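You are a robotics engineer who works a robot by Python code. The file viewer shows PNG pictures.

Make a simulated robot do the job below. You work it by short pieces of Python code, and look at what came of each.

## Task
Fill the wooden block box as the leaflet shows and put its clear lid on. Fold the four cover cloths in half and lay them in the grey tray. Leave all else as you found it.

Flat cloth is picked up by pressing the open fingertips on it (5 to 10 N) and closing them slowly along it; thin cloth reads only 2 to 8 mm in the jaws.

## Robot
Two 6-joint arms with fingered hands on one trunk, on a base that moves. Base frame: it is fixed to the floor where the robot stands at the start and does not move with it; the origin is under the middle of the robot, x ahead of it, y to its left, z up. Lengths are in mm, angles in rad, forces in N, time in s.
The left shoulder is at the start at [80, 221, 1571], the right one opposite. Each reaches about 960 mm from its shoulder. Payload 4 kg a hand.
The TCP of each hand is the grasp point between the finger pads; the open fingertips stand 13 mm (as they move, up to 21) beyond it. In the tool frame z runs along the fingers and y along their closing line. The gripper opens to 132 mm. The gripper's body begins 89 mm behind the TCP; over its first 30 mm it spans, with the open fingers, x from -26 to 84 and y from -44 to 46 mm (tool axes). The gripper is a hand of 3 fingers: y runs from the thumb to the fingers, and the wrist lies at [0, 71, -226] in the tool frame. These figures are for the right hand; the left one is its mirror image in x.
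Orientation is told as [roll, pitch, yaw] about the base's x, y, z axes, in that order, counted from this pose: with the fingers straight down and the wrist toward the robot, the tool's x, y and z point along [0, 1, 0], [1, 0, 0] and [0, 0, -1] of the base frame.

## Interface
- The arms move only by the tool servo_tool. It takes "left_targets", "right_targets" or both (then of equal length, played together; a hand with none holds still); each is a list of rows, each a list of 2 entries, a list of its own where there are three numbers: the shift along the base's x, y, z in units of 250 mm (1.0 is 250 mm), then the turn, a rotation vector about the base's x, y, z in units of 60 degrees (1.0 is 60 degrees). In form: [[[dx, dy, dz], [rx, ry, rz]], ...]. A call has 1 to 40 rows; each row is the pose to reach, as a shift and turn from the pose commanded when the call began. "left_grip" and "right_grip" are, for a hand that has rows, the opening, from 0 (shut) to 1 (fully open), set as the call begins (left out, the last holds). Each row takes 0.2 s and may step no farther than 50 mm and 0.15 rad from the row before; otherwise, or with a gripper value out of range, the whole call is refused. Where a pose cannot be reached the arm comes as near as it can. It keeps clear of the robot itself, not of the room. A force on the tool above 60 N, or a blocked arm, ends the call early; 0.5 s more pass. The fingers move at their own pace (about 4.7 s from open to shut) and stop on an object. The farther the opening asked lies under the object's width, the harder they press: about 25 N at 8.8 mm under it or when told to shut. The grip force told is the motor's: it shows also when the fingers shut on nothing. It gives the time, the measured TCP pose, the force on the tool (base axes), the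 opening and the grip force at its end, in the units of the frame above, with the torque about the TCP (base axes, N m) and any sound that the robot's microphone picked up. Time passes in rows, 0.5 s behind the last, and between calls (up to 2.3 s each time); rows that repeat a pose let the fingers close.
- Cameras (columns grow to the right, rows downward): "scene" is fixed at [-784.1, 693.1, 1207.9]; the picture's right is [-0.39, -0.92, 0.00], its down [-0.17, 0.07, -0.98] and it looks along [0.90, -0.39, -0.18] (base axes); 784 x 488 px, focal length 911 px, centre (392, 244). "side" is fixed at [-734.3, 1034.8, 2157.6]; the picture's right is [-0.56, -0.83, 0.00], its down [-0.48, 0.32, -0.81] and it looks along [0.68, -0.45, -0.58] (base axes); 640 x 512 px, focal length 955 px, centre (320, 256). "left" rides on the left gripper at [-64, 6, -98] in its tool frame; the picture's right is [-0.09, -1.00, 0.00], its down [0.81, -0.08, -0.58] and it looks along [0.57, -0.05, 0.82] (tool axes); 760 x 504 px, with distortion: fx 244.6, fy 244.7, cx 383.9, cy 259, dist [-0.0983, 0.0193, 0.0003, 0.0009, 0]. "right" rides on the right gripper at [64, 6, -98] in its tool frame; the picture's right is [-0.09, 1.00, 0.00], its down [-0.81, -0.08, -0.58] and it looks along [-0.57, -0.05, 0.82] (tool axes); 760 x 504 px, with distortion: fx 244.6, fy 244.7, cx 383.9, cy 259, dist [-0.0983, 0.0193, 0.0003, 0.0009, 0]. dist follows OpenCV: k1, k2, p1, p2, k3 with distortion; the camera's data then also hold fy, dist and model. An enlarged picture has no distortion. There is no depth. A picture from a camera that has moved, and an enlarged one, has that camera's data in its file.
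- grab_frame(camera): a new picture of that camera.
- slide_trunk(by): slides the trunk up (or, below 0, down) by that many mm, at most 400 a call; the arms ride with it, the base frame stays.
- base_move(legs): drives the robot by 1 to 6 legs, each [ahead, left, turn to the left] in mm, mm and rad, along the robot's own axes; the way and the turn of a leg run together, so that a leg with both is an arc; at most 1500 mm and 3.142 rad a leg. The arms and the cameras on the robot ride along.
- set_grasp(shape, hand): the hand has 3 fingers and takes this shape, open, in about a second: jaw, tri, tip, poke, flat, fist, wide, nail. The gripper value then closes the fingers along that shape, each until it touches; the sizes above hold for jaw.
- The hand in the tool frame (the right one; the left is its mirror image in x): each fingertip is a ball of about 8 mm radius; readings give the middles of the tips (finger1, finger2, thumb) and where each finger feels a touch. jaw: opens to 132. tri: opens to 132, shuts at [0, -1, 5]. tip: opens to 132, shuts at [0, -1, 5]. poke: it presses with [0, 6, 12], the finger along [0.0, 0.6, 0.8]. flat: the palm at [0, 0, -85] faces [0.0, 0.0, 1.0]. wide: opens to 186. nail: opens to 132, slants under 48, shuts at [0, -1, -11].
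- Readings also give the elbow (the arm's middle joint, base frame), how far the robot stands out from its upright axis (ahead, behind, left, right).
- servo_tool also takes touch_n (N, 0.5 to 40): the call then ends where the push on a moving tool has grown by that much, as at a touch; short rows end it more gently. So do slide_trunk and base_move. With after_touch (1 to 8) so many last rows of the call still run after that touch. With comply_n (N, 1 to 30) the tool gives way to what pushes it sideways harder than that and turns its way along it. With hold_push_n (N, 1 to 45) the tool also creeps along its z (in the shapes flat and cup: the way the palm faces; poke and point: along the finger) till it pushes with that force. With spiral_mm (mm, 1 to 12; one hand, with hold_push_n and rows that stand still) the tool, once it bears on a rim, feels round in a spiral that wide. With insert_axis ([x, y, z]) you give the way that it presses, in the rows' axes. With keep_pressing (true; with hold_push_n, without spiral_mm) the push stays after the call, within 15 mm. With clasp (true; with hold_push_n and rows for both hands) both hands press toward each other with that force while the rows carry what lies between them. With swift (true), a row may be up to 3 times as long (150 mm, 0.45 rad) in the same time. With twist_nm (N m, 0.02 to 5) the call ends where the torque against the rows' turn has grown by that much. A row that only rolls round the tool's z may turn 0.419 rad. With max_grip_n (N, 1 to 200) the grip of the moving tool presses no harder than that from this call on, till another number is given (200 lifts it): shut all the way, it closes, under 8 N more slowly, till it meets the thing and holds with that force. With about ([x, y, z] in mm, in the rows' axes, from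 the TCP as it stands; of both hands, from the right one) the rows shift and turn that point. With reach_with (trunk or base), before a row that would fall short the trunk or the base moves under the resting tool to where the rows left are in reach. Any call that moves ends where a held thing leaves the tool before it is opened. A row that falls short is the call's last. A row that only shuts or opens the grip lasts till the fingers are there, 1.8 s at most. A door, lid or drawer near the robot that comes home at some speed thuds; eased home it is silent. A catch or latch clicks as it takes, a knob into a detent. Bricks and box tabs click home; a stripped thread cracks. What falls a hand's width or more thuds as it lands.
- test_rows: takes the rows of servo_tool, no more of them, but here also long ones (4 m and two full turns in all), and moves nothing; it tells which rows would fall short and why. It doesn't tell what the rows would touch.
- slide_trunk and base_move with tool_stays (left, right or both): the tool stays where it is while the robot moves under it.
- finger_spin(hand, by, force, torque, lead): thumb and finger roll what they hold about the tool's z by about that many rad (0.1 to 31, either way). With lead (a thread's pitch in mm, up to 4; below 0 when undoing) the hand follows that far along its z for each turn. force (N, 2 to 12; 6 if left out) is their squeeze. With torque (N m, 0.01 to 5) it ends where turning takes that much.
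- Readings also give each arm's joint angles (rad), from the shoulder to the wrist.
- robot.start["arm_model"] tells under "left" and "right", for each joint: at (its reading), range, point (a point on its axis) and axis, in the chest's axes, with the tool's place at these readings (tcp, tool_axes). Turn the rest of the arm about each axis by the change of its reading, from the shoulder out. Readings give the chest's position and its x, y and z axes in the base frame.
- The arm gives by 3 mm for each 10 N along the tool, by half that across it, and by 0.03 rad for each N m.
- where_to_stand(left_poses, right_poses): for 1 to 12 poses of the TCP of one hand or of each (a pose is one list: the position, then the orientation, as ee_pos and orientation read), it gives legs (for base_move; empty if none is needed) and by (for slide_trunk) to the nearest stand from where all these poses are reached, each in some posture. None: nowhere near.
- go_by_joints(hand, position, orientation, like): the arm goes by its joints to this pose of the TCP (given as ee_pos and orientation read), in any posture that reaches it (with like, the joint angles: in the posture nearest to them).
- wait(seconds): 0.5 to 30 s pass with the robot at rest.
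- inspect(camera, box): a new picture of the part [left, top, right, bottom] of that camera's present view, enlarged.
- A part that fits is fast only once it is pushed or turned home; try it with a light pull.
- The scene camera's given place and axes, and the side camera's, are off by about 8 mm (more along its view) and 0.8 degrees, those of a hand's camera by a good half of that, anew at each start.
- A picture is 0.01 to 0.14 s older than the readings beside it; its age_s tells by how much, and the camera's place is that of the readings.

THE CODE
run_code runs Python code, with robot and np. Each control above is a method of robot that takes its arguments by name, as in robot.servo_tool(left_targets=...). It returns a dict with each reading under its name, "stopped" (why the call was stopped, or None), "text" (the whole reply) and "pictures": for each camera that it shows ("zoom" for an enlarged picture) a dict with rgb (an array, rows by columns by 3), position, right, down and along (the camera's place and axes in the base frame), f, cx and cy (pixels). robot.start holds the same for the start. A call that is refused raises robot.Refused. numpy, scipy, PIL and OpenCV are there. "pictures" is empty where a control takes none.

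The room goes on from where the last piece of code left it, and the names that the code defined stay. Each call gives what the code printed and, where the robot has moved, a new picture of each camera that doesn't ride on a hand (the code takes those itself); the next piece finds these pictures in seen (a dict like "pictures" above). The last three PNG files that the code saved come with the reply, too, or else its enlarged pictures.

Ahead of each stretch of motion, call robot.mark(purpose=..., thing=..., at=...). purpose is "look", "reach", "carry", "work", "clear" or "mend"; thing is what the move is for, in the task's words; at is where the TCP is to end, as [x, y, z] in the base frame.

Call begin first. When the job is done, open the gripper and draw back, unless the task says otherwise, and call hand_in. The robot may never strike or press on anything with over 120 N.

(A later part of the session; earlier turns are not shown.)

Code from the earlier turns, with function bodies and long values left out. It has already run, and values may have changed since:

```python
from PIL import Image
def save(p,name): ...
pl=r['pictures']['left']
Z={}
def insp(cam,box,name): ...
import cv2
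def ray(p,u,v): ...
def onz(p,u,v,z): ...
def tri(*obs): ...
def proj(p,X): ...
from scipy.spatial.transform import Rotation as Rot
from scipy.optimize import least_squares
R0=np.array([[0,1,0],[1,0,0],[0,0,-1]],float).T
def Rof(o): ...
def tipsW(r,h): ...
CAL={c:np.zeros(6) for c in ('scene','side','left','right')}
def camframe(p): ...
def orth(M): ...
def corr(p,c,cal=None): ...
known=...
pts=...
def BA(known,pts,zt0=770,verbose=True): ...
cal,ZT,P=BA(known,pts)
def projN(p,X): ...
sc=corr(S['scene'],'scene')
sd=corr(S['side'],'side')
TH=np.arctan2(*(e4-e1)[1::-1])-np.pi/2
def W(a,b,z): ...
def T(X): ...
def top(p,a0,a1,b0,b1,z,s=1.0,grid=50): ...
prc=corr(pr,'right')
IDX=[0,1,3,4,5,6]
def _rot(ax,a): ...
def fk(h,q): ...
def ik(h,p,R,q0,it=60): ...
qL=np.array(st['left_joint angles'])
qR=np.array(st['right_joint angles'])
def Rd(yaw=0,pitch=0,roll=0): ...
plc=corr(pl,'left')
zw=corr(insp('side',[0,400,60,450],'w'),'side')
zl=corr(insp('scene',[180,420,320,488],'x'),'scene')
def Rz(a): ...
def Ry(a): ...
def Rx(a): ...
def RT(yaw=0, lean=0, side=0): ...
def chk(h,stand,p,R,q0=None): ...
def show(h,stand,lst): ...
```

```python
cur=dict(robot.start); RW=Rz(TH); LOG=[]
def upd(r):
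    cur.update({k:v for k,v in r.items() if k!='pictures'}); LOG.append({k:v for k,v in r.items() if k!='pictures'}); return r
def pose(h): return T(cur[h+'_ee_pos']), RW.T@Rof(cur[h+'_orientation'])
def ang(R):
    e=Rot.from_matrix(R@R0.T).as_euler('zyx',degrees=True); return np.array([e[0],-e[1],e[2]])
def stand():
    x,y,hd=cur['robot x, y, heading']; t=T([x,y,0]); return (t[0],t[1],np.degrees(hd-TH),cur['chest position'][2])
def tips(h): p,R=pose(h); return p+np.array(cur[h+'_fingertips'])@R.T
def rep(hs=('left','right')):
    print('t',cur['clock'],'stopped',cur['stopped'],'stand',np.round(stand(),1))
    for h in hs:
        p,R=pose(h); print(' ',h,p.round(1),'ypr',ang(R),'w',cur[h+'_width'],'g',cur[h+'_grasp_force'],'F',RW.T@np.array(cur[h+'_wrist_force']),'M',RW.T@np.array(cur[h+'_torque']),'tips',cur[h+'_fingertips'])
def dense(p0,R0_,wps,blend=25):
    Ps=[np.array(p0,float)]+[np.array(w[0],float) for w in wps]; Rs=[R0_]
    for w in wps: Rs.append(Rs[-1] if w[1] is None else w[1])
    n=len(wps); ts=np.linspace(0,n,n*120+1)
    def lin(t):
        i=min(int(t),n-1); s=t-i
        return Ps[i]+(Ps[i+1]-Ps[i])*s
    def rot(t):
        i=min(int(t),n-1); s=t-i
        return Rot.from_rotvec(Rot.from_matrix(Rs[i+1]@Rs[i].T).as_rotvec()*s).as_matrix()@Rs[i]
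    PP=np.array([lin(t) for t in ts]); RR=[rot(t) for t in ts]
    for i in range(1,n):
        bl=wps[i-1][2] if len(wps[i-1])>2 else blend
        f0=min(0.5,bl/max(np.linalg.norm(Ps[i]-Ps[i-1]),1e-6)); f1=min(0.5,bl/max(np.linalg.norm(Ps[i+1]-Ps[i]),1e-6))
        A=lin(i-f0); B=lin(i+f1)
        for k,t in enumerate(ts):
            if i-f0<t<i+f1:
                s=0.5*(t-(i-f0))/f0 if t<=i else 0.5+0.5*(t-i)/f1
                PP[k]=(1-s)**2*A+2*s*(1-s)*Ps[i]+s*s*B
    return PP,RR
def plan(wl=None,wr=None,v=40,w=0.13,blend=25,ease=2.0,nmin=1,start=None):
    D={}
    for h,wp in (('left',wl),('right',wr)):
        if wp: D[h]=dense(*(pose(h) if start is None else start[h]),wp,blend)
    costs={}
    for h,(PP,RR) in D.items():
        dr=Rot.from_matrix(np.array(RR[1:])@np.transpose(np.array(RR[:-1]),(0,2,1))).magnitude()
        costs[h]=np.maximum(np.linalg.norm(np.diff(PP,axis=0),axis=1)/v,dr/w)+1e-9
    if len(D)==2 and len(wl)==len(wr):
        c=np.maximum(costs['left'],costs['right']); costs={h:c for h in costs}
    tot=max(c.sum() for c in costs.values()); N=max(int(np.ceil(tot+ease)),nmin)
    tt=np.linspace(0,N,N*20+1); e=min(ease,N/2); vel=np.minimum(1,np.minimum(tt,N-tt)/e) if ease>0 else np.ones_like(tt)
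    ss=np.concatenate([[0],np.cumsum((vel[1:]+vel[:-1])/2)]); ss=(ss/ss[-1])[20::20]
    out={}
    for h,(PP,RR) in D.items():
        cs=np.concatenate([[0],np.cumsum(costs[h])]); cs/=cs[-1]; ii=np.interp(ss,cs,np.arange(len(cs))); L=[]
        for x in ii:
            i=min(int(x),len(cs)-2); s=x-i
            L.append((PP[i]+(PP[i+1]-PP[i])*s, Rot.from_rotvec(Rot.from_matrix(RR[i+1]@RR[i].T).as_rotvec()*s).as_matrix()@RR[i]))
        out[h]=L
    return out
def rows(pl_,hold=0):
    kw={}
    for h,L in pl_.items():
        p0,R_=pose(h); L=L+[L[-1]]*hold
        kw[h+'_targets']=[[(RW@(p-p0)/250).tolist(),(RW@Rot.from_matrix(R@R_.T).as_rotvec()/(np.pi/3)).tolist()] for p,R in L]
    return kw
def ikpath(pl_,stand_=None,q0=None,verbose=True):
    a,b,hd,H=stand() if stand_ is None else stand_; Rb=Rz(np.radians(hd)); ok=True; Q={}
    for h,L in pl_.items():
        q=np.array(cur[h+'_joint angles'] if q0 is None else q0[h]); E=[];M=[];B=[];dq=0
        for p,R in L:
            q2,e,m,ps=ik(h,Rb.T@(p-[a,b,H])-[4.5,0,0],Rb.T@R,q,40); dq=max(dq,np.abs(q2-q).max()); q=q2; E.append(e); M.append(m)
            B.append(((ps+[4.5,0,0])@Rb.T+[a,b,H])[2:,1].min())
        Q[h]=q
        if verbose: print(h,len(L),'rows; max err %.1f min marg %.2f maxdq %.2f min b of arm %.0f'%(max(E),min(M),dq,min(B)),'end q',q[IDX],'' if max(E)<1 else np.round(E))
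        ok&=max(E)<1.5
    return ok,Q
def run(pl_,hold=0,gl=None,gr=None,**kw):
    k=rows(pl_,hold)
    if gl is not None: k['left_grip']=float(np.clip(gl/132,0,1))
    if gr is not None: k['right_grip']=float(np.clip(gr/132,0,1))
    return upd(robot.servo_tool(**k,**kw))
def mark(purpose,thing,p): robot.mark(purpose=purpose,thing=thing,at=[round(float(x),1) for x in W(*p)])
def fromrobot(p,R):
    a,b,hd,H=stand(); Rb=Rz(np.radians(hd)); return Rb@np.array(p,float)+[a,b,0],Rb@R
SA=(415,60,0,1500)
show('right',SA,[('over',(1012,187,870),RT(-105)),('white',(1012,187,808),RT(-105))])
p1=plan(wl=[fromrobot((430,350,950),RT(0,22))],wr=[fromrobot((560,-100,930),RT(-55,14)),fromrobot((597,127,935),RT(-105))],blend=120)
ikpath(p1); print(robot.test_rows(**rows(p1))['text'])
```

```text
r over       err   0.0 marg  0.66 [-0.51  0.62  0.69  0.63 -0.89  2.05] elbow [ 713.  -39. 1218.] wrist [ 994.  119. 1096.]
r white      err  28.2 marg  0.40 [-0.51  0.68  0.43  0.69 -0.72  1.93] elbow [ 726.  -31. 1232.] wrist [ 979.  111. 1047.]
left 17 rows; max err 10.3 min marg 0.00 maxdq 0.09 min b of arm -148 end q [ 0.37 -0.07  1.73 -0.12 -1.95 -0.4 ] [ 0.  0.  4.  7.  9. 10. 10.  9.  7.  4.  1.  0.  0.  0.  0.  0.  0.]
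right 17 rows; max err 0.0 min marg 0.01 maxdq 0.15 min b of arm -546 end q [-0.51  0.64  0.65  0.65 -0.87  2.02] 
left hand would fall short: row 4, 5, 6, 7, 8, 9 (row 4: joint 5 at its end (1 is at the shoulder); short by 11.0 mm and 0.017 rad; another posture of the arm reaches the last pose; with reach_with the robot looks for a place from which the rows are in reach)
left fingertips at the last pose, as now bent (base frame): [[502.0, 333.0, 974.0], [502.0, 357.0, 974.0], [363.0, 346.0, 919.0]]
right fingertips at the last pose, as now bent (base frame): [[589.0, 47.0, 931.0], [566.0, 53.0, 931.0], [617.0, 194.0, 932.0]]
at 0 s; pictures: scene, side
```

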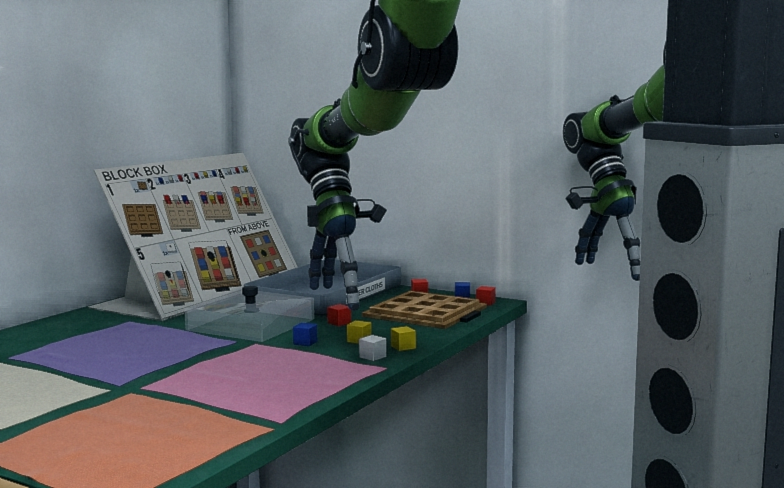

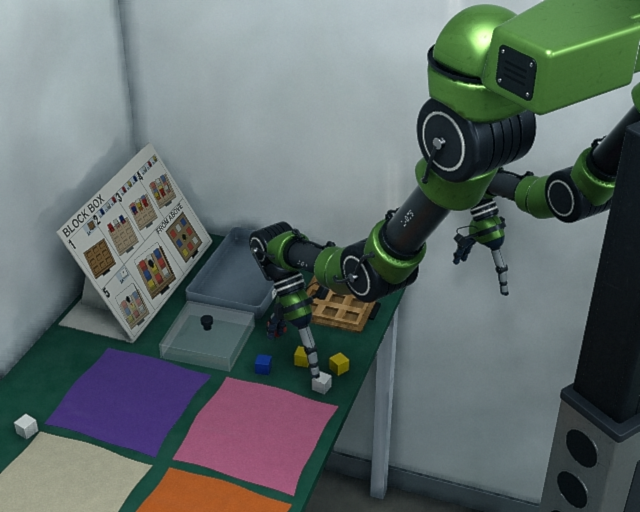

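```python
SA=(415,60,0,1465)
show('right',SA,[('over',(1012,187,870),RT(-105)),('white',(1012,187,808),RT(-105))])
p1=plan(wl=[fromrobot((475,300,925),RT(0,22)),fromrobot((430,360,985),RT(0,36))],wr=[fromrobot((560,-100,945),RT(-55,17)),fromrobot((597,127,975),RT(-105))],blend=120)
ok,_=ikpath(p1); t=robot.test_rows(**rows(p1))['text']; print(t)
if ok and 'short' not in t:
    mark('reach','white block',(1012,187,975))
    run(p1,gl=56,gr=56); rep()
```

```text
r over       err   0.0 marg  0.85 [-0.51  0.57  0.88  0.58 -1.01  2.15] elbow [ 701.  -46. 1171.] wrist [ 994.  119. 1096.]
r white      err   0.0 marg  0.41 [-0.51  0.71  0.44  0.73 -0.77  1.91] elbow [ 734.  -27. 1207.] wrist [ 994.  119. 1034.]
left 17 rows; max err 0.0 min marg 0.01 maxdq 0.11 min b of arm -147 end q [ 0.47 -0.2   1.92 -0.03 -1.78 -0.48] 
right 17 rows; max err 0.0 min marg 0.01 maxdq 0.17 min b of arm -546 end q [-0.51  0.57  0.88  0.58 -1.01  2.14] 
every row is in reach
left fingertips at the last pose, as now bent (base frame): [[494.0, 343.0, 1025.0], [494.0, 367.0, 1025.0], [373.0, 356.0, 938.0]]
right fingertips at the last pose, as now bent (base frame): [[589.0, 47.0, 971.0], [566.0, 53.0, 971.0], [617.0, 194.0, 972.0]]
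t 4.8 stopped None stand [  -0.7   -1.8  -36.4 1571.1]
  left [558.7  34.  986. ] ypr [-42.35  28.03 -23.07] w 55.8 g 0.0 F [-2.09 -0.83 -0.5 ] M [ 0.04 -0.3   0.16] tips [[-12.2, 35.8, 5.3], [12.0, 36.0, 4.4], [-0.2, -36.3, 3.4]]
  right [ 554.3 -253.2  975.8] ypr [-141.23   -0.16    0.02] w 56.2 g 0.0 F [ 0.29  0.4  -0.3 ] M [-0.05  0.04  0.  ] tips [[11.4, 36.7, 4.1], [-12.6, 36.2, 5.5], [-0.2, -36.8, 4.4]]
at 5 s; pictures: scene, side
```

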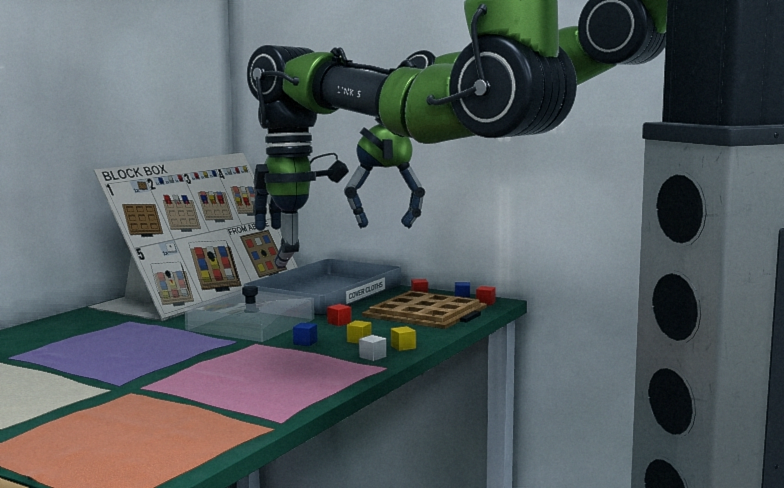

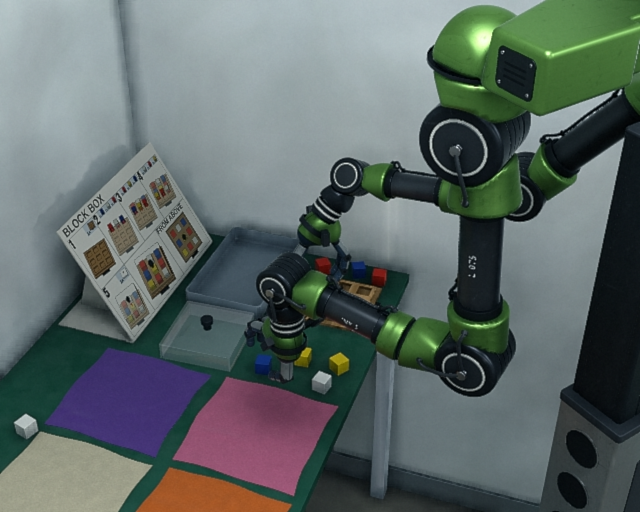

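```python
PIC={}
def grab(cam,name):
    p=robot.grab_frame(camera=cam)['pictures'][cam]; PIC[name]=p; save(p,name+'.png'); return p
grab('right','r1'); grab('left','l1')
insp('side',[295,240,405,335],'s1')
```

```text
at 5 s; pictures: r1.png, l1.png, s1.png
```

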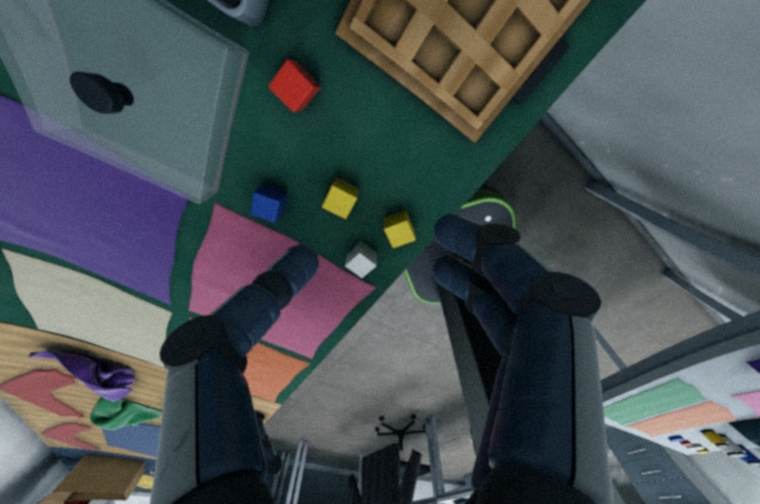

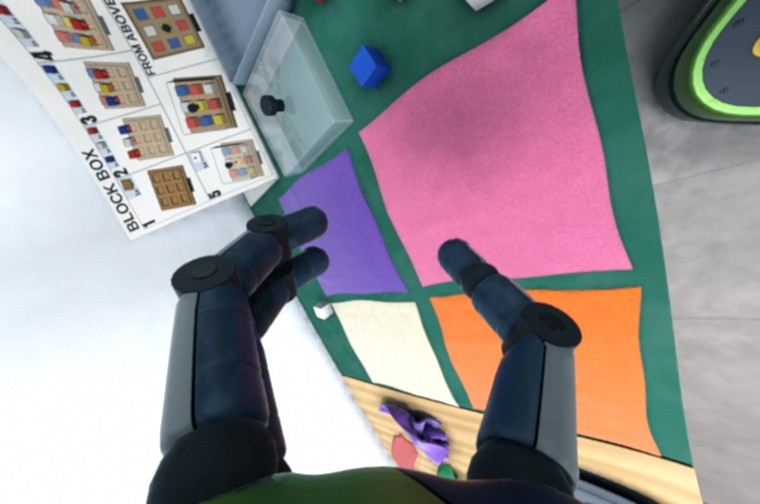

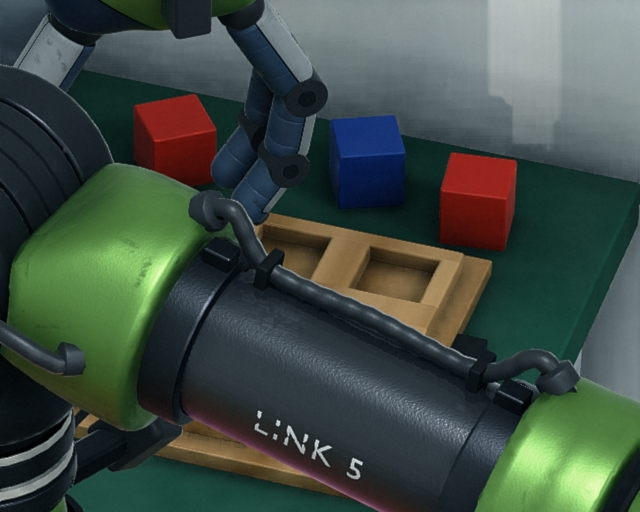

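```python
zh=corr(insp('scene',[325,150,445,235],'s2'),'scene')
def toolview(p,h,x=0,s=6,y0=-80,y1=80,z0=-110,z1=25):
    pw=np.array(cur[h+'_ee_pos']); R=Rof(cur[h+'_orientation'])
    Y,Zz=np.meshgrid(np.arange(y0,y1,1/s),np.arange(z0,z1,1/s)); X=pw+np.stack([np.full_like(Y,x),Y,Zz],-1)@R.T
    u,v=projN(p,X); im=cv2.remap(p['rgb'],u.astype(np.float32),v.astype(np.float32),cv2.INTER_CUBIC); im=np.ascontiguousarray((255*(im/255.)**0.6).astype(np.uint8))
    for y in range(y0,y1,10): cv2.line(im,(int((y-y0)*s),0),(int((y-y0)*s),im.shape[0]),(255,255,0),1); cv2.putText(im,str(y),(int((y-y0)*s)+2,12),0,0.4,(255,0,0))
    for z in range(z0,z1,10): cv2.line(im,(0,int((z-z0)*s)),(im.shape[1],int((z-z0)*s)),(255,255,0),1); cv2.putText(im,str(z),(0,int((z-z0)*s)-2),0,0.4,(255,0,0))
    return im
Image.fromarray(toolview(zh,'right')).save('t1.png')
insp('right',[220,20,520,300],'r1a'); insp('right',[320,0,620,160],'r1b')
```

```text
at 5 s; pictures: t1.png, r1a.png, r1b.png
```

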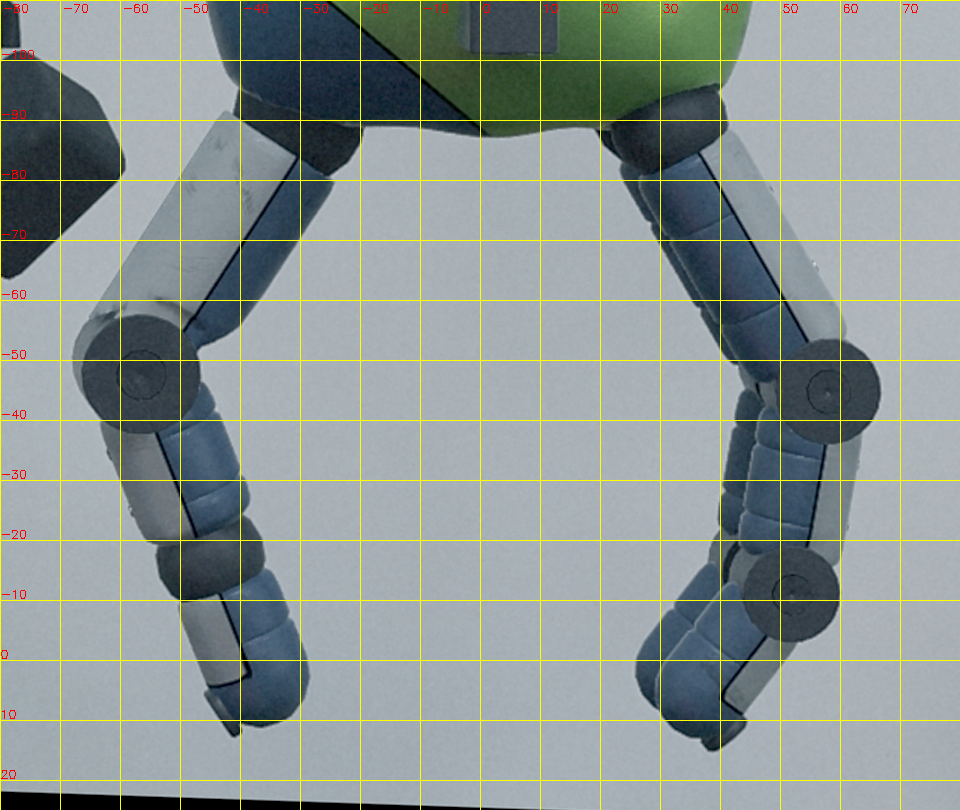

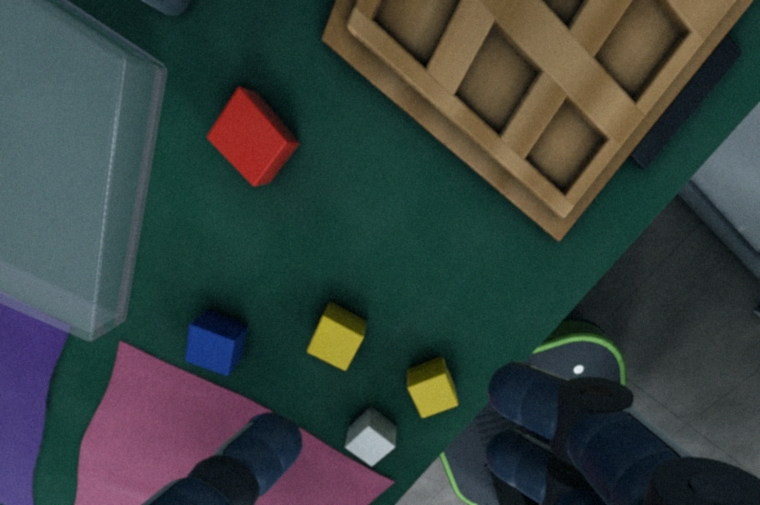

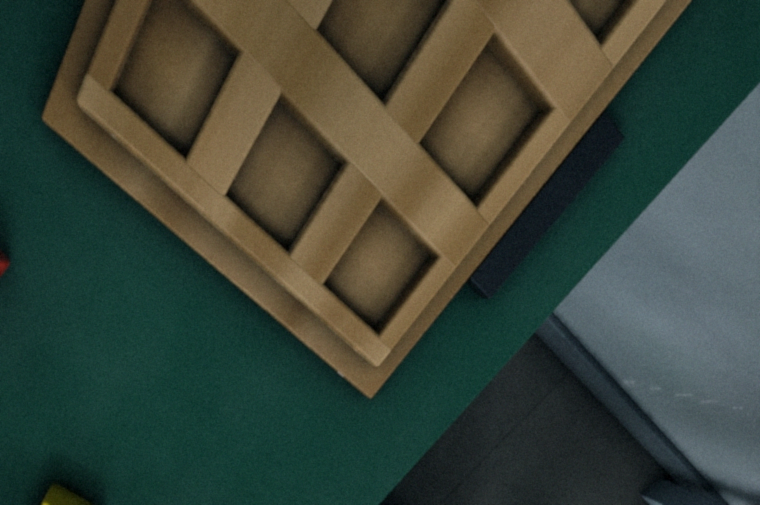

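```python
def leg_to(a,b,hd,frm=None):
    a0,b0,h0,_=stand() if frm is None else frm
    d=(Rz(np.radians(h0)).T@np.array([a-a0,b-b0,0])); th=np.radians(hd-h0)
    if abs(th)>1e-4: d=Rz(-th/2)@d*(th/2)/np.sin(th/2)
    return [float(d[0]),float(d[1]),float(th)]
lg=leg_to(415,60,0); print(lg)
mark('reach','white block',(1012,187,975))
r=upd(robot.base_move(legs=[lg])); print(r['text']); rep()
grab('right','r2')
```

```text
[382.0179594482126, 191.72989829095502, 0.6350101731972762]
clock: 8.2
left_ee_pos: [434.2, 840.3, 985.3]
left_orientation: [-0.002, -0.63, 0.63]
left_wrist_force: [0.3, -2.1, -0.5]
left_torque: [0.26, -0.02, 0.15]
left_width: 55.8
left_grasp_force: 0.1
left_shape: jaw
left_fingertips: [[-12.2, 35.8, 5.3], [12.0, 36.0, 4.4], [-0.2, -36.3, 3.4]]
left_joint angles: [0.457, -0.204, 0.0, 1.929, -0.03, -1.782, -0.469]
left_elbow: [213.0, 487.0, 1196.0]
right_ee_pos: [706.6, 750.5, 975.4]
right_orientation: [-0.003, -0.003, -1.201]
right_wrist_force: [0.2, 0.5, 0.1]
right_torque: [-0.08, 0.03, 0.0]
right_width: 56.2
right_grasp_force: 0.0
right_shape: jaw
right_fingertips: [[11.4, 36.7, 4.1], [-12.6, 36.2, 5.5], [-0.2, -36.8, 4.4]]
right_joint angles: [-0.503, 0.557, 0.0, 0.922, 0.569, -1.028, 2.152]
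right_elbow: [590.0, 376.0, 1273.0]
trunk travel left (down, up): [-824.0, 16.0]
robot x, y, heading: [296.8, 298.1, 0.634]
stands out: [690.0, 290.0, 410.0, 320.0]
chest position: [300.0, 301.4, 1571.1]
chest axes: [[0.8044, 0.5941, -0.0031], [-0.5941, 0.8044, -0.0014], [0.0016, 0.003, 1.0]]
t 8.2 stopped None stand [ 415.4   66.4    0.3 1571.1]
  left [845.5 424.  985.3] ypr [-0.01 36.1  -0.1 ] w 55.8 g 0.1 F [-0.99 -1.87 -0.5 ] M [ 0.2  -0.17  0.15] tips [[-12.2, 35.8, 5.3], [12.0, 36.0, 4.4], [-0.2, -36.3, 3.4]]
  right [1012.9  191.1  975.4] ypr [-104.85   -0.21   -0.12] w 56.2 g 0.0 F [0.46 0.29 0.1 ] M [-0.05  0.07  0.  ] tips [[11.4, 36.7, 4.1], [-12.6, 36.2, 5.5], [-0.2, -36.8, 4.4]]
at 8 s; pictures: scene, side, r2.png
```

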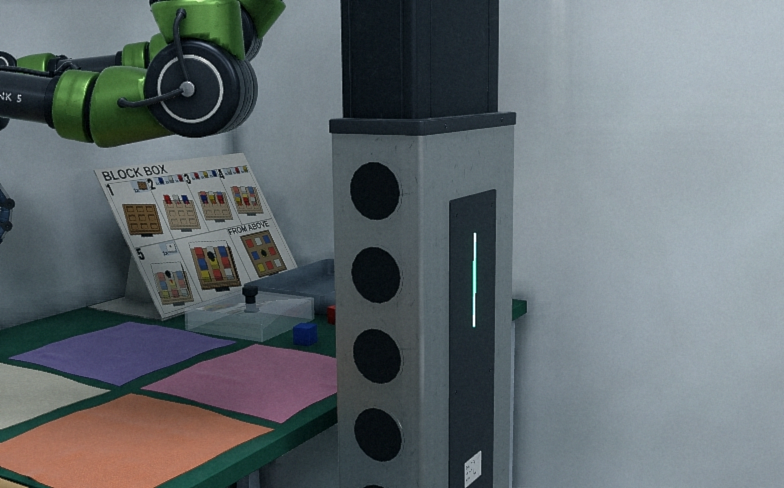

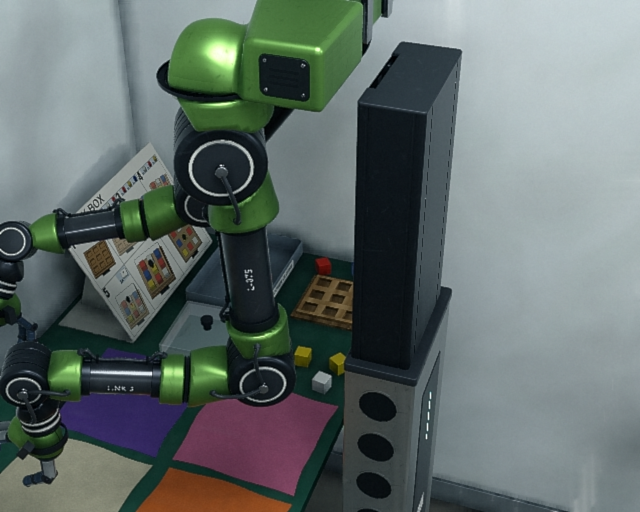

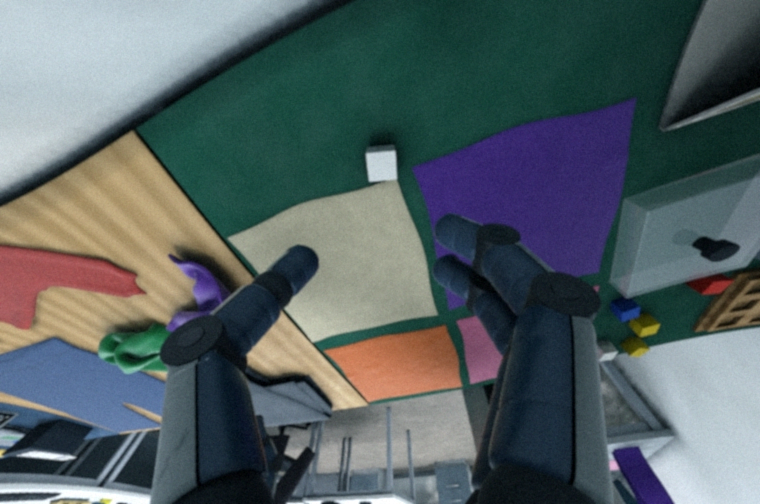

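```python
insp('right',[320,120,460,215],'r2a'); insp('right',[200,60,680,420],'r2b')
mark('reach','white block',(1012,189,869))
r=upd(robot.slide_trunk(by=-106)); rep()
grab('right','r3'); insp('right',[290,140,470,290],'r3a')
save(Z['r2a'],'r2a.png'); save(Z['r2b'],'r2b.png'); save(Z['r3a'],'r3a.png')
```

```text
t 9.9 stopped None stand [ 415.3   66.3    0.3 1465.2]
  left [844.4 423.9 880.3] ypr [-0.07 36.21 -0.04] w 55.8 g 0.1 F [-0.99 -1.87 -0.6 ] M [ 0.2  -0.21  0.16] tips [[-12.2, 35.8, 5.3], [12.0, 36.0, 4.4], [-0.2, -36.3, 3.4]]
  right [1012.1  189.9  870.5] ypr [-104.85   -0.14   -0.08] w 56.2 g 0.0 F [0.12 0.16 0.  ] M [-0.04  0.03  0.02] tips [[11.4, 36.7, 4.1], [-12.6, 36.2, 5.5], [-0.2, -36.8, 4.4]]
at 10 s; pictures: scene, side, r2a.png, r2b.png, r3a.png
```

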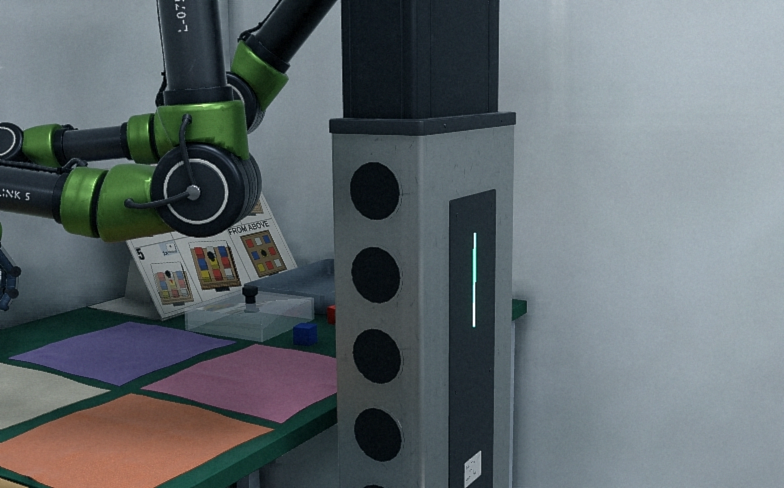

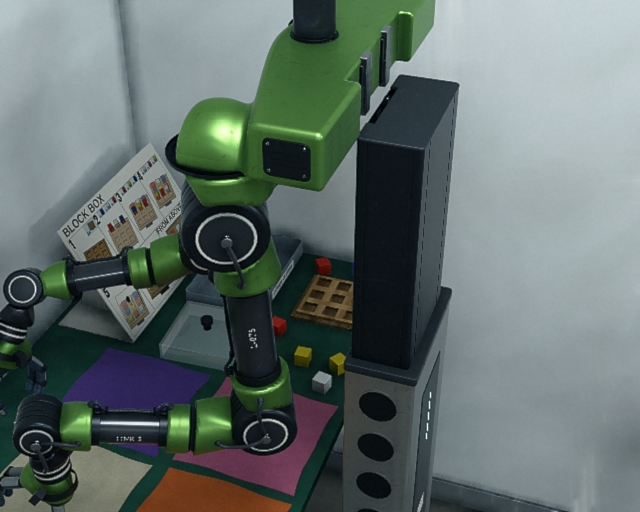

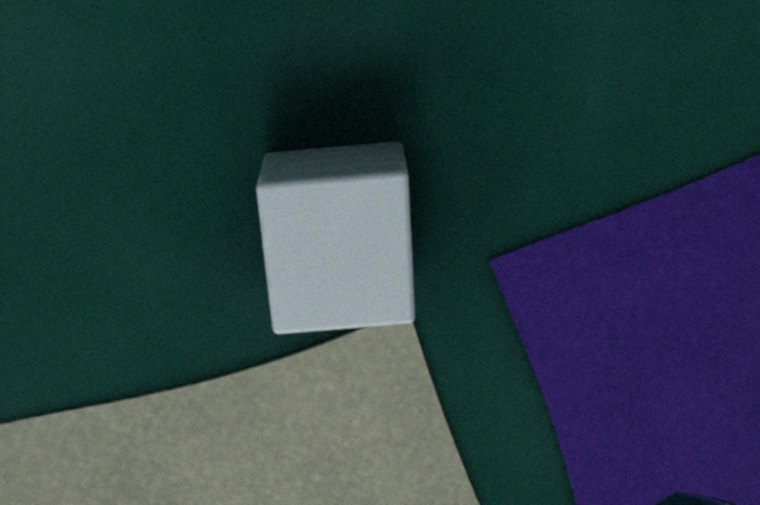

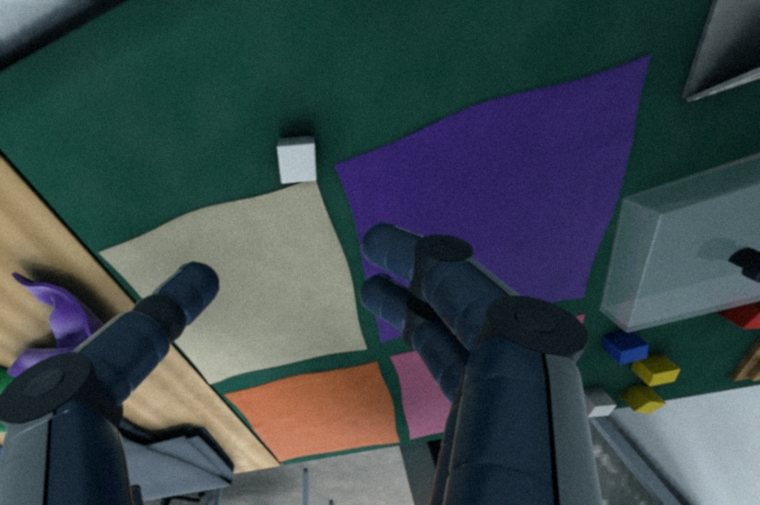

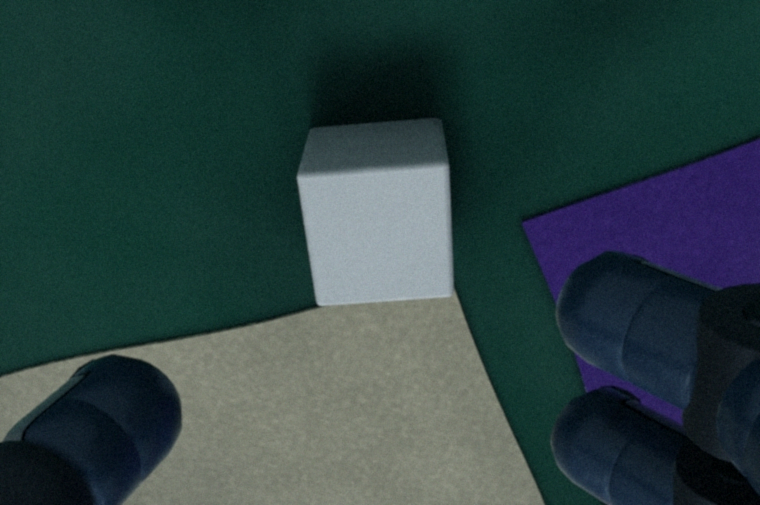

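```python
TR3=tipsW(cur,'right')
print([proj(Z['r3a'],t) for t in TR3],Z['r3a']['f'])
known2=known+[('right',Z['r3a'],614,310,TR3[0]),('right',Z['r3a'],603,440,TR3[1]),('right',Z['r3a'],124,412,TR3[2])]
import copy
pts2={k:(v[0],list(v[1])) for k,v in pts.items()}
pts2['pinkA'][1].append(('right',Z['r1a'],394,483)); pts2['pinkB'][1].append(('right',Z['r1a'],120,341))
pts2['purC'][1]+= [('right',Z['r2a'],490,260),('right',Z['r3a'],522,220),('right',Z['r2b'],335,164)]
pts2['purB'][1]+= [('right',Z['r2b'],650,55)]
pts2['crA'][1]+= [('right',Z['r2b'],367,349)]
pts2['orB'][1]+= [('right',Z['r2b'],377,362)]
pts2['pinkC'][1]+= [('right',Z['r2b'],390,356)]
pts2['boxNLtop']=(None,[('scene',Z['d'],417,317),('side',Z['j'],634,156),('right',Z['r1b'],372,399)])
pts2['boxFLtop']=(None,[('scene',Z['d'],11,259),('right',Z['r1b'],42,118)])
pts2['wf1']=(None,[('right',Z['r2a'],256,188),('right',Z['r3a'],297,176),('side',Z['k'],40,264)])
pts2['wf2']=(None,[('right',Z['r2a'],408,176),('right',Z['r3a'],449,165),('side',Z['k'],72,239)])
pts2['wf3']=(None,[('right',Z['r2a'],415,323),('right',Z['r3a'],454,297),('side',Z['k'],101,257)])
pts2['wf4']=(None,[('right',Z['r2a'],273,335),('right',Z['r3a'],316,306),('side',Z['k'],69,281)])
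pts2['y2'][1].append(('right',Z['r1a'],306,353)); 
pts2['b1'][1].append(('right',Z['r1a'],185,362)); 
pts2['w1'][1].append(('right',Z['r1a'],371,467)); 
cal,ZT2,P=BA(known2,pts2,782)
for k in ('wf1','wf2','wf3','wf4','boxNLtop','boxFLtop'): print(k,T(P[k]))
```

```text
[array([641.63, 270.7 ]), array([623.03, 404.54]), array([150.02, 378.59])] 794.7
Traceback (most recent call last):
  File "code23", line 8, in <module>
    pts2['purC'][1]+= [('right',Z['r2a'],490,260),('right',Z['r3a'],522,220),('right',Z['r2b'],335,164)]
    ~~~~~~~~~~~~^^^
TypeError: 'tuple' object does not support item assignment
at 10 s; pictures: none, as the robot has not moved
```

```python
pts2={k:[v[0],list(v[1])] for k,v in pts.items()}
pts2['pinkA'][1].append(('right',Z['r1a'],394,483)); pts2['pinkB'][1].append(('right',Z['r1a'],120,341))
pts2['purC'][1]+= [('right',Z['r2a'],490,260),('right',Z['r3a'],522,220),('right',Z['r2b'],335,164)]
pts2['purB'][1]+= [('right',Z['r2b'],650,55)]
pts2['crA'][1]+= [('right',Z['r2b'],367,349)]
pts2['orB'][1]+= [('right',Z['r2b'],377,362)]
pts2['pinkC'][1]+= [('right',Z['r2b'],390,356)]
pts2['boxNLtop']=[None,[('scene',Z['d'],417,317),('side',Z['j'],634,156),('right',Z['r1b'],372,399)]]
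pts2['boxFLtop']=[None,[('scene',Z['d'],11,259),('right',Z['r1b'],42,118)]]
pts2['wf1']=[None,[('right',Z['r2a'],256,188),('right',Z['r3a'],297,176),('side',Z['k'],72,239)]]
pts2['wf2']=[None,[('right',Z['r2a'],408,176),('right',Z['r3a'],449,165),('side',Z['k'],101,257)]]
pts2['wf3']=[None,[('right',Z['r2a'],415,323),('right',Z['r3a'],454,297),('side',Z['k'],69,281)]]
pts2['wf4']=[None,[('right',Z['r2a'],273,335),('right',Z['r3a'],316,306),('side',Z['k'],40,264)]]
print([T(onz(corr(Z['k'],'side'),*uv,812)) for uv in [(72,239),(101,257),(69,281),(40,264)]])
print([T(onz(Z['r2a'],*uv,812)) for uv in [(256,188),(408,176),(415,323),(273,335)]])
pts2['y2'][1].append(('right',Z['r1a'],306,353)); 
pts2['b1'][1].append(('right',Z['r1a'],185,362)); 
pts2['w1'][1].append(('right',Z['r1a'],371,467)); 
cal,ZT2,P=BA(known2,pts2,782)
for k in ('wf1','wf2','wf3','wf4','boxNLtop','boxFLtop'): print(k,T(P[k]))
```

```text
[array([1022.4 ,  168.62,  812.  ]), array([992.81, 177.06, 812.  ]), array([1000.64,  204.84,  812.  ]), array([1029.41,  197.54,  812.  ])]
[array([1028.67,  203.37,  812.  ]), array([1020.36,  174.28,  812.  ]), array([992.41, 182.07, 812.  ]), array([1000.42,  211.22,  812.  ])]
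zt 782.0608084910111 cost 159.70871959794513
scene [0.0, -0.22, 0.42] [-0.63 -1.94  5.6 ]
side [0.26, 0.41, 0.19] [ 5.92 -6.13 -4.27]
left [-0.2, 0.31, -0.25] [ 0.05 -1.4  -3.66]
right [-0.46, 0.18, -0.45] [ 2.88 -6.13  0.32]
pinkA [418.41 196.05 783.56] [('scene', [0.1, -0.0]), ('side', [0.4, 0.4]), ('left', [-0.2, -0.0]), ('right', [-0.3, 0.0])]
pinkB [626.   340.52 782.58] [('scene', [0.1, 0.1]), ('side', [-0.1, -0.8]), ('left', [0.4, -0.4]), ('right', [-0.4, 0.3])]
pinkC [481.01 543.15 782.78] [('scene', [-0.5, 0.1]), ('side', [-0.2, -0.2]), ('left', [0.3, -0.4]), ('right', [1.1, 1.1])]
purA [648.81 365.84 783.26] [('scene', [-0.4, -0.1]), ('side', [0.2, 0.1]), ('left', [-0.0, -0.3])]
purB [853.66 511.05 783.29] [('scene', [0.1, 0.1]), ('side', [-0.0, -0.1]), ('right', [-0.2, -0.1])]
purC [709.78 713.28 783.19] [('scene', [-0.0, -0.1]), ('side', [-0.8, 0.6]), ('right', [0.2, 0.0]), ('right', [0.2, -0.2]), ('right', [-0.2, 0.8])]
purD [503.97 568.07 783.02] [('scene', [0.3, -0.1]), ('side', [-0.4, 0.1]), ('left', [0.2, -0.1])]
crA [487.56 582.69 783.28] [('scene', [-0.1, 0.2]), ('side', [0.5, 0.4]), ('left', [-0.7, 0.8]), ('right', [0.4, -0.2])]
orB [465.27 557.24 782.75] [('scene', [-0.0, 0.6]), ('side', [-0.1, -1.0]), ('left', [0.7, 0.4]), ('right', [0.1, -0.4])]
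boxNL [582.61  18.24 781.9 ] [('scene', [0.1, -0.1]), ('side', [-0.1, 0.1])]
w1 [466.15 197.83 811.42] [('scene', [-0.0, -0.4]), ('side', [0.1, 0.5]), ('left', [-0.1, -0.1]), ('right', [-0.3, -0.1])]
w2 [478.33 171.66 811.12] [('scene', [-0.1, 0.2]), ('side', [0.1, -0.3]), ('left', [0.1, 0.0])]
w3 [492.44 210.53 811.36] [('scene', [-0.1, -0.0]), ('left', [0.1, -0.1])]
y1 [557.63 180.49 810.27] [('scene', [-0.7, -0.1]), ('left', [0.2, -0.4])]
y2 [577.56 199.29 811.3 ] [('scene', [-0.1, 0.5]), ('side', [0.5, -0.4]), ('left', [-0.3, 0.4]), ('right', [0.3, 0.2])]
y3 [596.87 176.8  810.73] [('scene', [-0.2, 0.3]), ('side', [0.4, -0.6]), ('left', [0.0, 0.1])]
b1 [601.32 283.55 811.29] [('scene', [-0.0, -0.2]), ('side', [0.1, 0.4]), ('left', [-0.2, 0.1]), ('right', [0.0, -0.1])]
b2 [580.99 261.77 811.8 ] [('scene', [0.6, -0.1]), ('side', [-0.5, 0.2]), ('left', [-0.0, 0.1])]
boxNLtop [583.3   16.91 788.94] [('scene', [1.0, -0.5]), ('side', [-0.1, 0.4]), ('right', [-0.6, -0.2])]
boxFLtop [720.13 118.32 787.91] [('scene', [0.2, 0.0]), ('right', [-0.2, 0.0])]
wf1 [721.   766.53 830.62] [('right', [1.2, -0.4]), ('right', [-0.1, 2.0]), ('side', [-28.8, 0.5])]
wf2 [721.86 736.93 796.09] [('right', [0.5, 2.4]), ('right', [-0.0, -0.6]), ('side', [-14.3, 0.2])]
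wf3 [693.52 726.44 791.66] [('right', [-0.1, 0.5]), ('right', [-0.7, -4.1]), ('side', [32.2, -1.2])]
wf4 [694.65 758.05 823.89] [('right', [0.1, -1.8]), ('right', [-0.6, 0.5]), ('side', [15.0, -0.1])]
[('scene', [0.4, -0.3]), ('scene', [0.6, -0.8]), ('scene', [0.0, -0.8]), ('scene', [-2.5, 1.1]), ('scene', [-0.7, 0.4]), ('scene', [0.5, 0.1]), ('side', [0.0, 0.4]), ('side', [0.4, -0.3]), ('side', [-0.3, -2.0]), ('side', [-0.4, 0.6]), ('side', [-0.1, -0.1]), ('side', [-0.4, -0.0]), ('right', [0.9, -0.1]), ('right', [-0.1, -0.3]), ('right', [0.6, -0.3])]
wf1 [1033.99  195.63  830.62]
wf2 [1017.27  171.19  796.09]
wf3 [988.18 179.38 791.66]
wf4 [1007.69  204.27  823.89]
boxNLtop [ 481.6  -329.51  788.94]
boxFLtop [ 651.92 -328.01  787.91]
at 10 s; pictures: none, as the robot has not moved
```

```python
for k,uv in zip(('wf1','wf2','wf3','wf4'),[(40,264),(72,239),(101,257),(69,281)]): pts2[k][1][2]=('side',Z['k'],*uv)
cal,ZT2,P=BA(known2,pts2,782,verbose=False); print(ZT2,{c:(np.degrees(cal[c][:3]),cal[c][3:]) for c in cal})
for k in ('wf1','wf2','wf3','wf4','boxNLtop','boxFLtop'): print(k,T(P[k]))
CAL.update(cal); ZT=ZT2
from scipy.ndimage import map_coordinates, gaussian_filter
def tcam(p,c):
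    q=corr(p,c)
    for k in ('position','right','down','along'): q[k]=RW.T@q[k]
    return q
def prj(q,X): return np.stack(projN(q,X),-1)
def edge_search(img,uv,nrm,rng,pol=None):
    s=np.arange(-rng,rng+0.01,0.25); P_=uv[:,None,:]+nrm[:,None,:]*s[None,:,None]
    tg=np.stack([-nrm[:,1],nrm[:,0]],1); prof=0
    for o in (-2,-1,0,1,2):
        Q=P_+tg[:,None,:]*o
        prof=prof+np.stack([map_coordinates(img[...,c],[Q[...,1],Q[...,0]],order=1,mode='nearest') for c in range(3)],-1)/5
    g=np.gradient(prof,axis=1)*4
    G=np.linalg.norm(g,axis=-1) if pol is None else np.maximum(0,g@np.array(pol,float))
    Gw=G*np.exp(-0.5*(s/(1.3*rng))**2)
    k=Gw.argmax(1); off=np.zeros(len(k))
    for i,kk in enumerate(k):
        lo,hi=max(0,kk-6),min(len(s),kk+7); w=np.maximum(G[i,lo:hi]-0.6*G[i,kk],0)+1e-9; off[i]=(w*s[lo:hi]).sum()/w.sum()
    return uv+nrm*off[:,None],G[np.arange(len(k)),k],(k>1)&(k<len(s)-2)
def cube_samples(q,c,R,half=15,r=0.9,n=14):
    # silhouette samples of a rounded cube, in the cube's frame
    o=R.T@(q['position']-c); S_=[];D_=[];N_=[]; h=half-r
    for ax in range(3):
        i,j=[k for k in range(3) if k!=ax]
        for si in (-1,1):
            for sj in (-1,1):
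                vi=o[i]*si>half; vj=o[j]*sj>half
                if vi!=vj:
                    for t in np.linspace(-h+2,h-2,n):
                        X=np.zeros(3); X[ax]=t; X[i]=si*h; X[j]=sj*h; d=np.zeros(3); d[ax]=1
                        nn=np.cross(d,X-o); nn/=np.linalg.norm(nn)
                        if nn@X<0: nn=-nn
                        S_.append(X+r*nn); D_.append(d); N_.append(nn)
    return np.array(S_),np.array(D_),np.array(N_)
def fit_model(qs,x0,posef,sampf,rngs=(4,2,1.2,0.8),prior=None,masks=None,draw=None,thr=1.0):
    x=np.array(x0,float); imgs=[gaussian_filter(np.sqrt(q['rgb'].astype(float)*255),(0.8,0.8,0)) for q in qs]
    for rmm in rngs:
        c,R=posef(x); OB=[]
        for qi,(q,img) in enumerate(zip(qs,imgs)):
            sm=sampf(q,c,R); S_,D_,N_=sm[:3]; X=c+S_@R.T; uv=prj(q,X); t=prj(q,X+D_@R.T*0.5)-uv; t/=np.linalg.norm(t,axis=1)[:,None]+1e-12
            nrm=np.stack([t[:,1],-t[:,0]],1); sg=np.sign(((prj(q,X+N_@R.T*0.5)-uv)*nrm).sum(1)); nrm*=sg[:,None]
            sc_=q['f']/np.linalg.norm(c-q['position'])
            ok=(uv[:,0]>4)&(uv[:,0]<img.shape[1]-5)&(uv[:,1]>4)&(uv[:,1]<img.shape[0]-5)
            if masks is not None and masks[qi] is not None: ok&=masks[qi](q,X)
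            e,G,inb=edge_search(img,uv,nrm,max(2,rmm*sc_),sm[3] if len(sm)>3 else None); ok&=inb&(G>thr)
            OB.append((q,S_[ok],e[ok],nrm[ok],sc_))
        def res(x):
            c,R=posef(x); r=[((prj(q,c+S_@R.T)-e)*nrm).sum(1)/sc_ for q,S_,e,nrm,sc_ in OB]
            if prior is not None: r.append(prior(x))
            return np.concatenate(r)
        sol=least_squares(res,x,loss='cauchy',f_scale=max(0.2,rmm/4)); x=sol.x
    r=res(x); info='n %d med %.2f inl %.2f'%(len(r),np.median(np.abs(r)),(np.abs(r)<0.4).mean())
    if draw:
        ims=[]; c,R=posef(x)
        for q,S_,e,nrm,sc_ in OB:
            im=np.ascontiguousarray((255*(q['rgb']/255.)**0.7).astype(np.uint8))
            for p_ in prj(q,c+sampf(q,c,R)[0]@R.T): cv2.circle(im,(int(round(p_[0])),int(round(p_[1]))),1,(255,0,255),-1)
            for p_ in e: cv2.circle(im,(int(round(p_[0])),int(round(p_[1]))),1,(0,255,0),-1)
            ims.append(im)
        hh=max(i.shape[0] for i in ims); Image.fromarray(np.hstack([np.pad(i,((0,hh-i.shape[0]),(0,0),(0,0))) for i in ims])).save(draw)
    return x,info
def capsules(h):
    # rough finger shapes, to mask edges that they hide
    p,R=pose(h); t=np.array(cur[h+'_fingertips']); C=[]
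    for k in range(3):
        s=1 if k<2 else -1; kn=np.array([t[k,0],s*(abs(t[k,1])*0.35+43),-46])
        if k<2:
            mid=t[k]+[0,16,-14]; C+=[(t[k],mid,11),(mid,kn,12)]
        else: C+=[(t[k],kn,12)]
        C+=[(kn,np.array([t[k,0],s*30,-88]),13)]
    return [(p+R@a,p+R@b,r) for a,b,r in C]
def fmask(h,extra=()):
    C=capsules(h)
    def m(q,X):
        o=q['position']; d=X-o; L=np.linalg.norm(d,axis=1); d=d/L[:,None]; ok=np.ones(len(X),bool)
        for a,b,r in C:
            for s in np.linspace(0,1,9):
                y=a+(b-a)*s-o; tt=d@y; ok&=~((np.linalg.norm(y-d*tt[:,None],axis=1)<r)&(tt<L+25))
        for c,R,hf in extra:
            oo=R.T@(o-c); dd=d@R; t1=(-np.array(hf)-oo)/dd; t2=(np.array(hf)-oo)/dd
            tn=np.minimum(t1,t2).max(1); tf=np.maximum(t1,t2).min(1); ok&=~((tn<tf)&(tn<L+3))
        return ok
    return m
def fit_cube(qs,a,b,yaw,z=None,freez=False,masks=None,draw='fit.png',rngs=(4,2,1.2,0.8)):
    z=ZT+15 if z is None else z
    if freez: return fit_model(qs,[a,b,yaw,z],lambda x:(np.array([x[0],x[1],x[3]]),Rz(np.radians(x[2]))),cube_samples,rngs,masks=masks,draw=draw)
    return fit_model(qs,[a,b,yaw],lambda x:(np.array([x[0],x[1],z]),Rz(np.radians(x[2]))),cube_samples,rngs,masks=masks,draw=draw)
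q2=tcam(Z['r2a'],'right'); q3=tcam(Z['r3a'],'right'); qs_=tcam(Z['w'],'side')
for qq in ([q2],[q3],[qs_]): print(fit_cube(qq,1012,187,-15),fit_cube(qq,1012,187,-15,freez=True))
print(fit_cube([q2,q3],1012,187,-15,freez=True))
```

```text
782.3012730724796 {'scene': (array([-0.02, -0.23,  0.42]), array([-0.37, -2.53,  5.5 ])), 'side': (array([0.22, 0.4 , 0.18]), array([ 6.09, -7.53, -4.55])), 'left': (array([-0.21,  0.32, -0.23]), array([ 0.26, -1.13, -3.75])), 'right': (array([-0.59,  0.16, -0.49]), array([ 2.94, -6.44,  0.36]))}
wf1 [1030.21  199.5   811.62]
wf2 [1022.52  170.76  812.3 ]
wf3 [994.14 178.29 810.94]
wf4 [1002.02  207.08  811.41]
boxNLtop [ 481.53 -329.19  789.04]
boxFLtop [ 651.73 -327.57  788.06]
(array([1013.01,  188.86,  -15.05]), 'n 84 med 0.05 inl 1.00') (array([1013.08,  188.83,  -15.04,  797.64]), 'n 84 med 0.04 inl 1.00')
(array([1012.59,  188.71,  -15.09]), 'n 84 med 0.04 inl 1.00') (array([1012.46,  188.77,  -15.12,  796.92]), 'n 84 med 0.03 inl 1.00')
(array([1013.01,  189.01,  -15.15]), 'n 84 med 0.03 inl 1.00') (array([1015.07,  186.8 ,  -15.03,  794.5 ]), 'n 84 med 0.03 inl 1.00')
(array([1013.04,  188.74,  -15.  ,  797.84]), 'n 168 med 0.11 inl 0.95')
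at 10 s; pictures: fit.png
```

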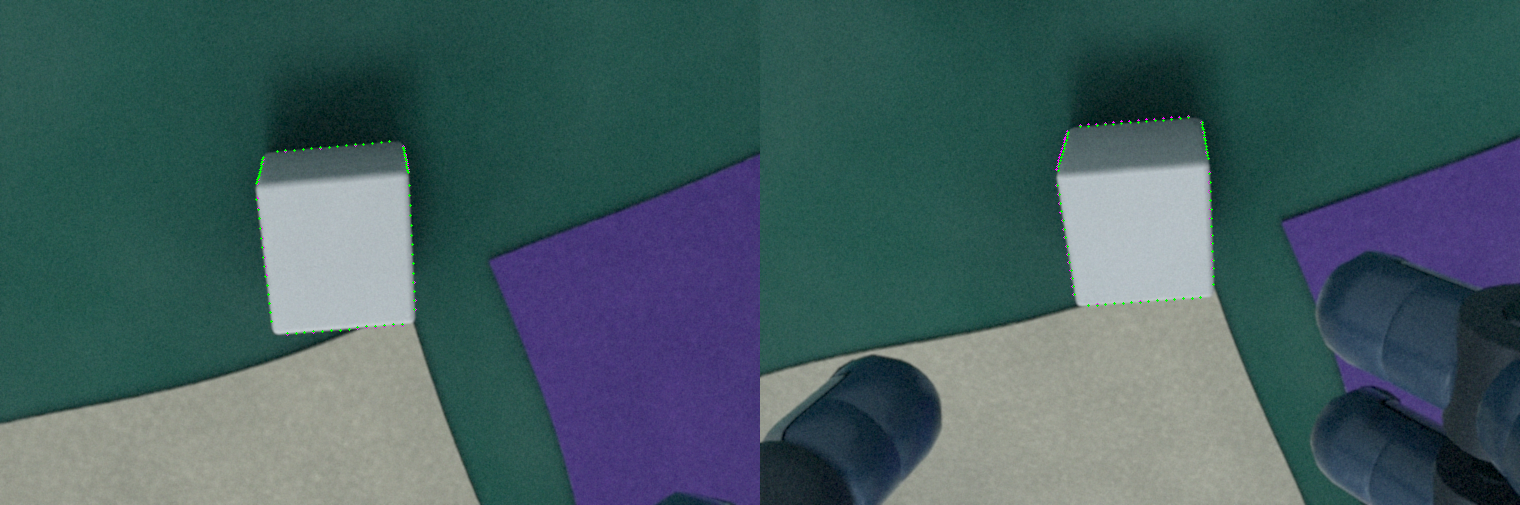

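```python
def zoomat(cam,X,half=75,name='z'):
    # enlarged picture of a hand camera around table point X
    p=robot.grab_frame(camera=cam)['pictures'][cam]; q=tcam(p,cam); u,v=prj(q,np.array(X,float)); Hh,Ww=p['rgb'].shape[:2]
    hw=half*Ww/Hh; u=np.clip(u,hw,Ww-hw); v=np.clip(v,half,Hh-half)
    z=robot.inspect(camera=cam,box=[int(u-hw),int(v-half),int(u+hw),int(v+half)])['pictures']['zoom']; Z[name]=z; PIC[name]=p
    return tcam(z,cam)
ZG=ZT+27.5
mark('reach','white block',(1012.6,188.7,ZG))
p_=plan(wr=[((1012.6,188.7,ZG),RT(-105.1))],v=20); ikpath(p_)
run(p_); rep(['right'])
q=zoomat('right',(1012.6,188.7,797),70,'g1')
x,info=fit_cube([q],1012.6,188.7,-15.1,freez=True,masks=[fmask('right')]); print(x,info)
p,R=pose('right'); print('in tool',R.T@(np.array([x[0],x[1],x[3]])-p))
```

```text
right 6 rows; max err 0.0 min marg 0.48 maxdq 0.10 min b of arm -41 end q [-0.5   0.67  0.52  0.7  -0.8   1.94] 
t 11.7 stopped None stand [ 415.3   66.3    0.3 1465.2]
  right [1013.   189.   809.3] ypr [-104.85   -0.14   -0.08] w 56.2 g 0.0 F [0.29 0.4  0.5 ] M [-0.06  0.05  0.02] tips [[11.4, 36.7, 4.1], [-12.6, 36.2, 5.5], [-0.2, -36.8, 4.4]]
[1012.48  188.77  -14.91  796.42] n 83 med 0.02 inl 0.99
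in tool [-0.39  0.32 12.89]
at 12 s; pictures: scene, side, fit.png
```

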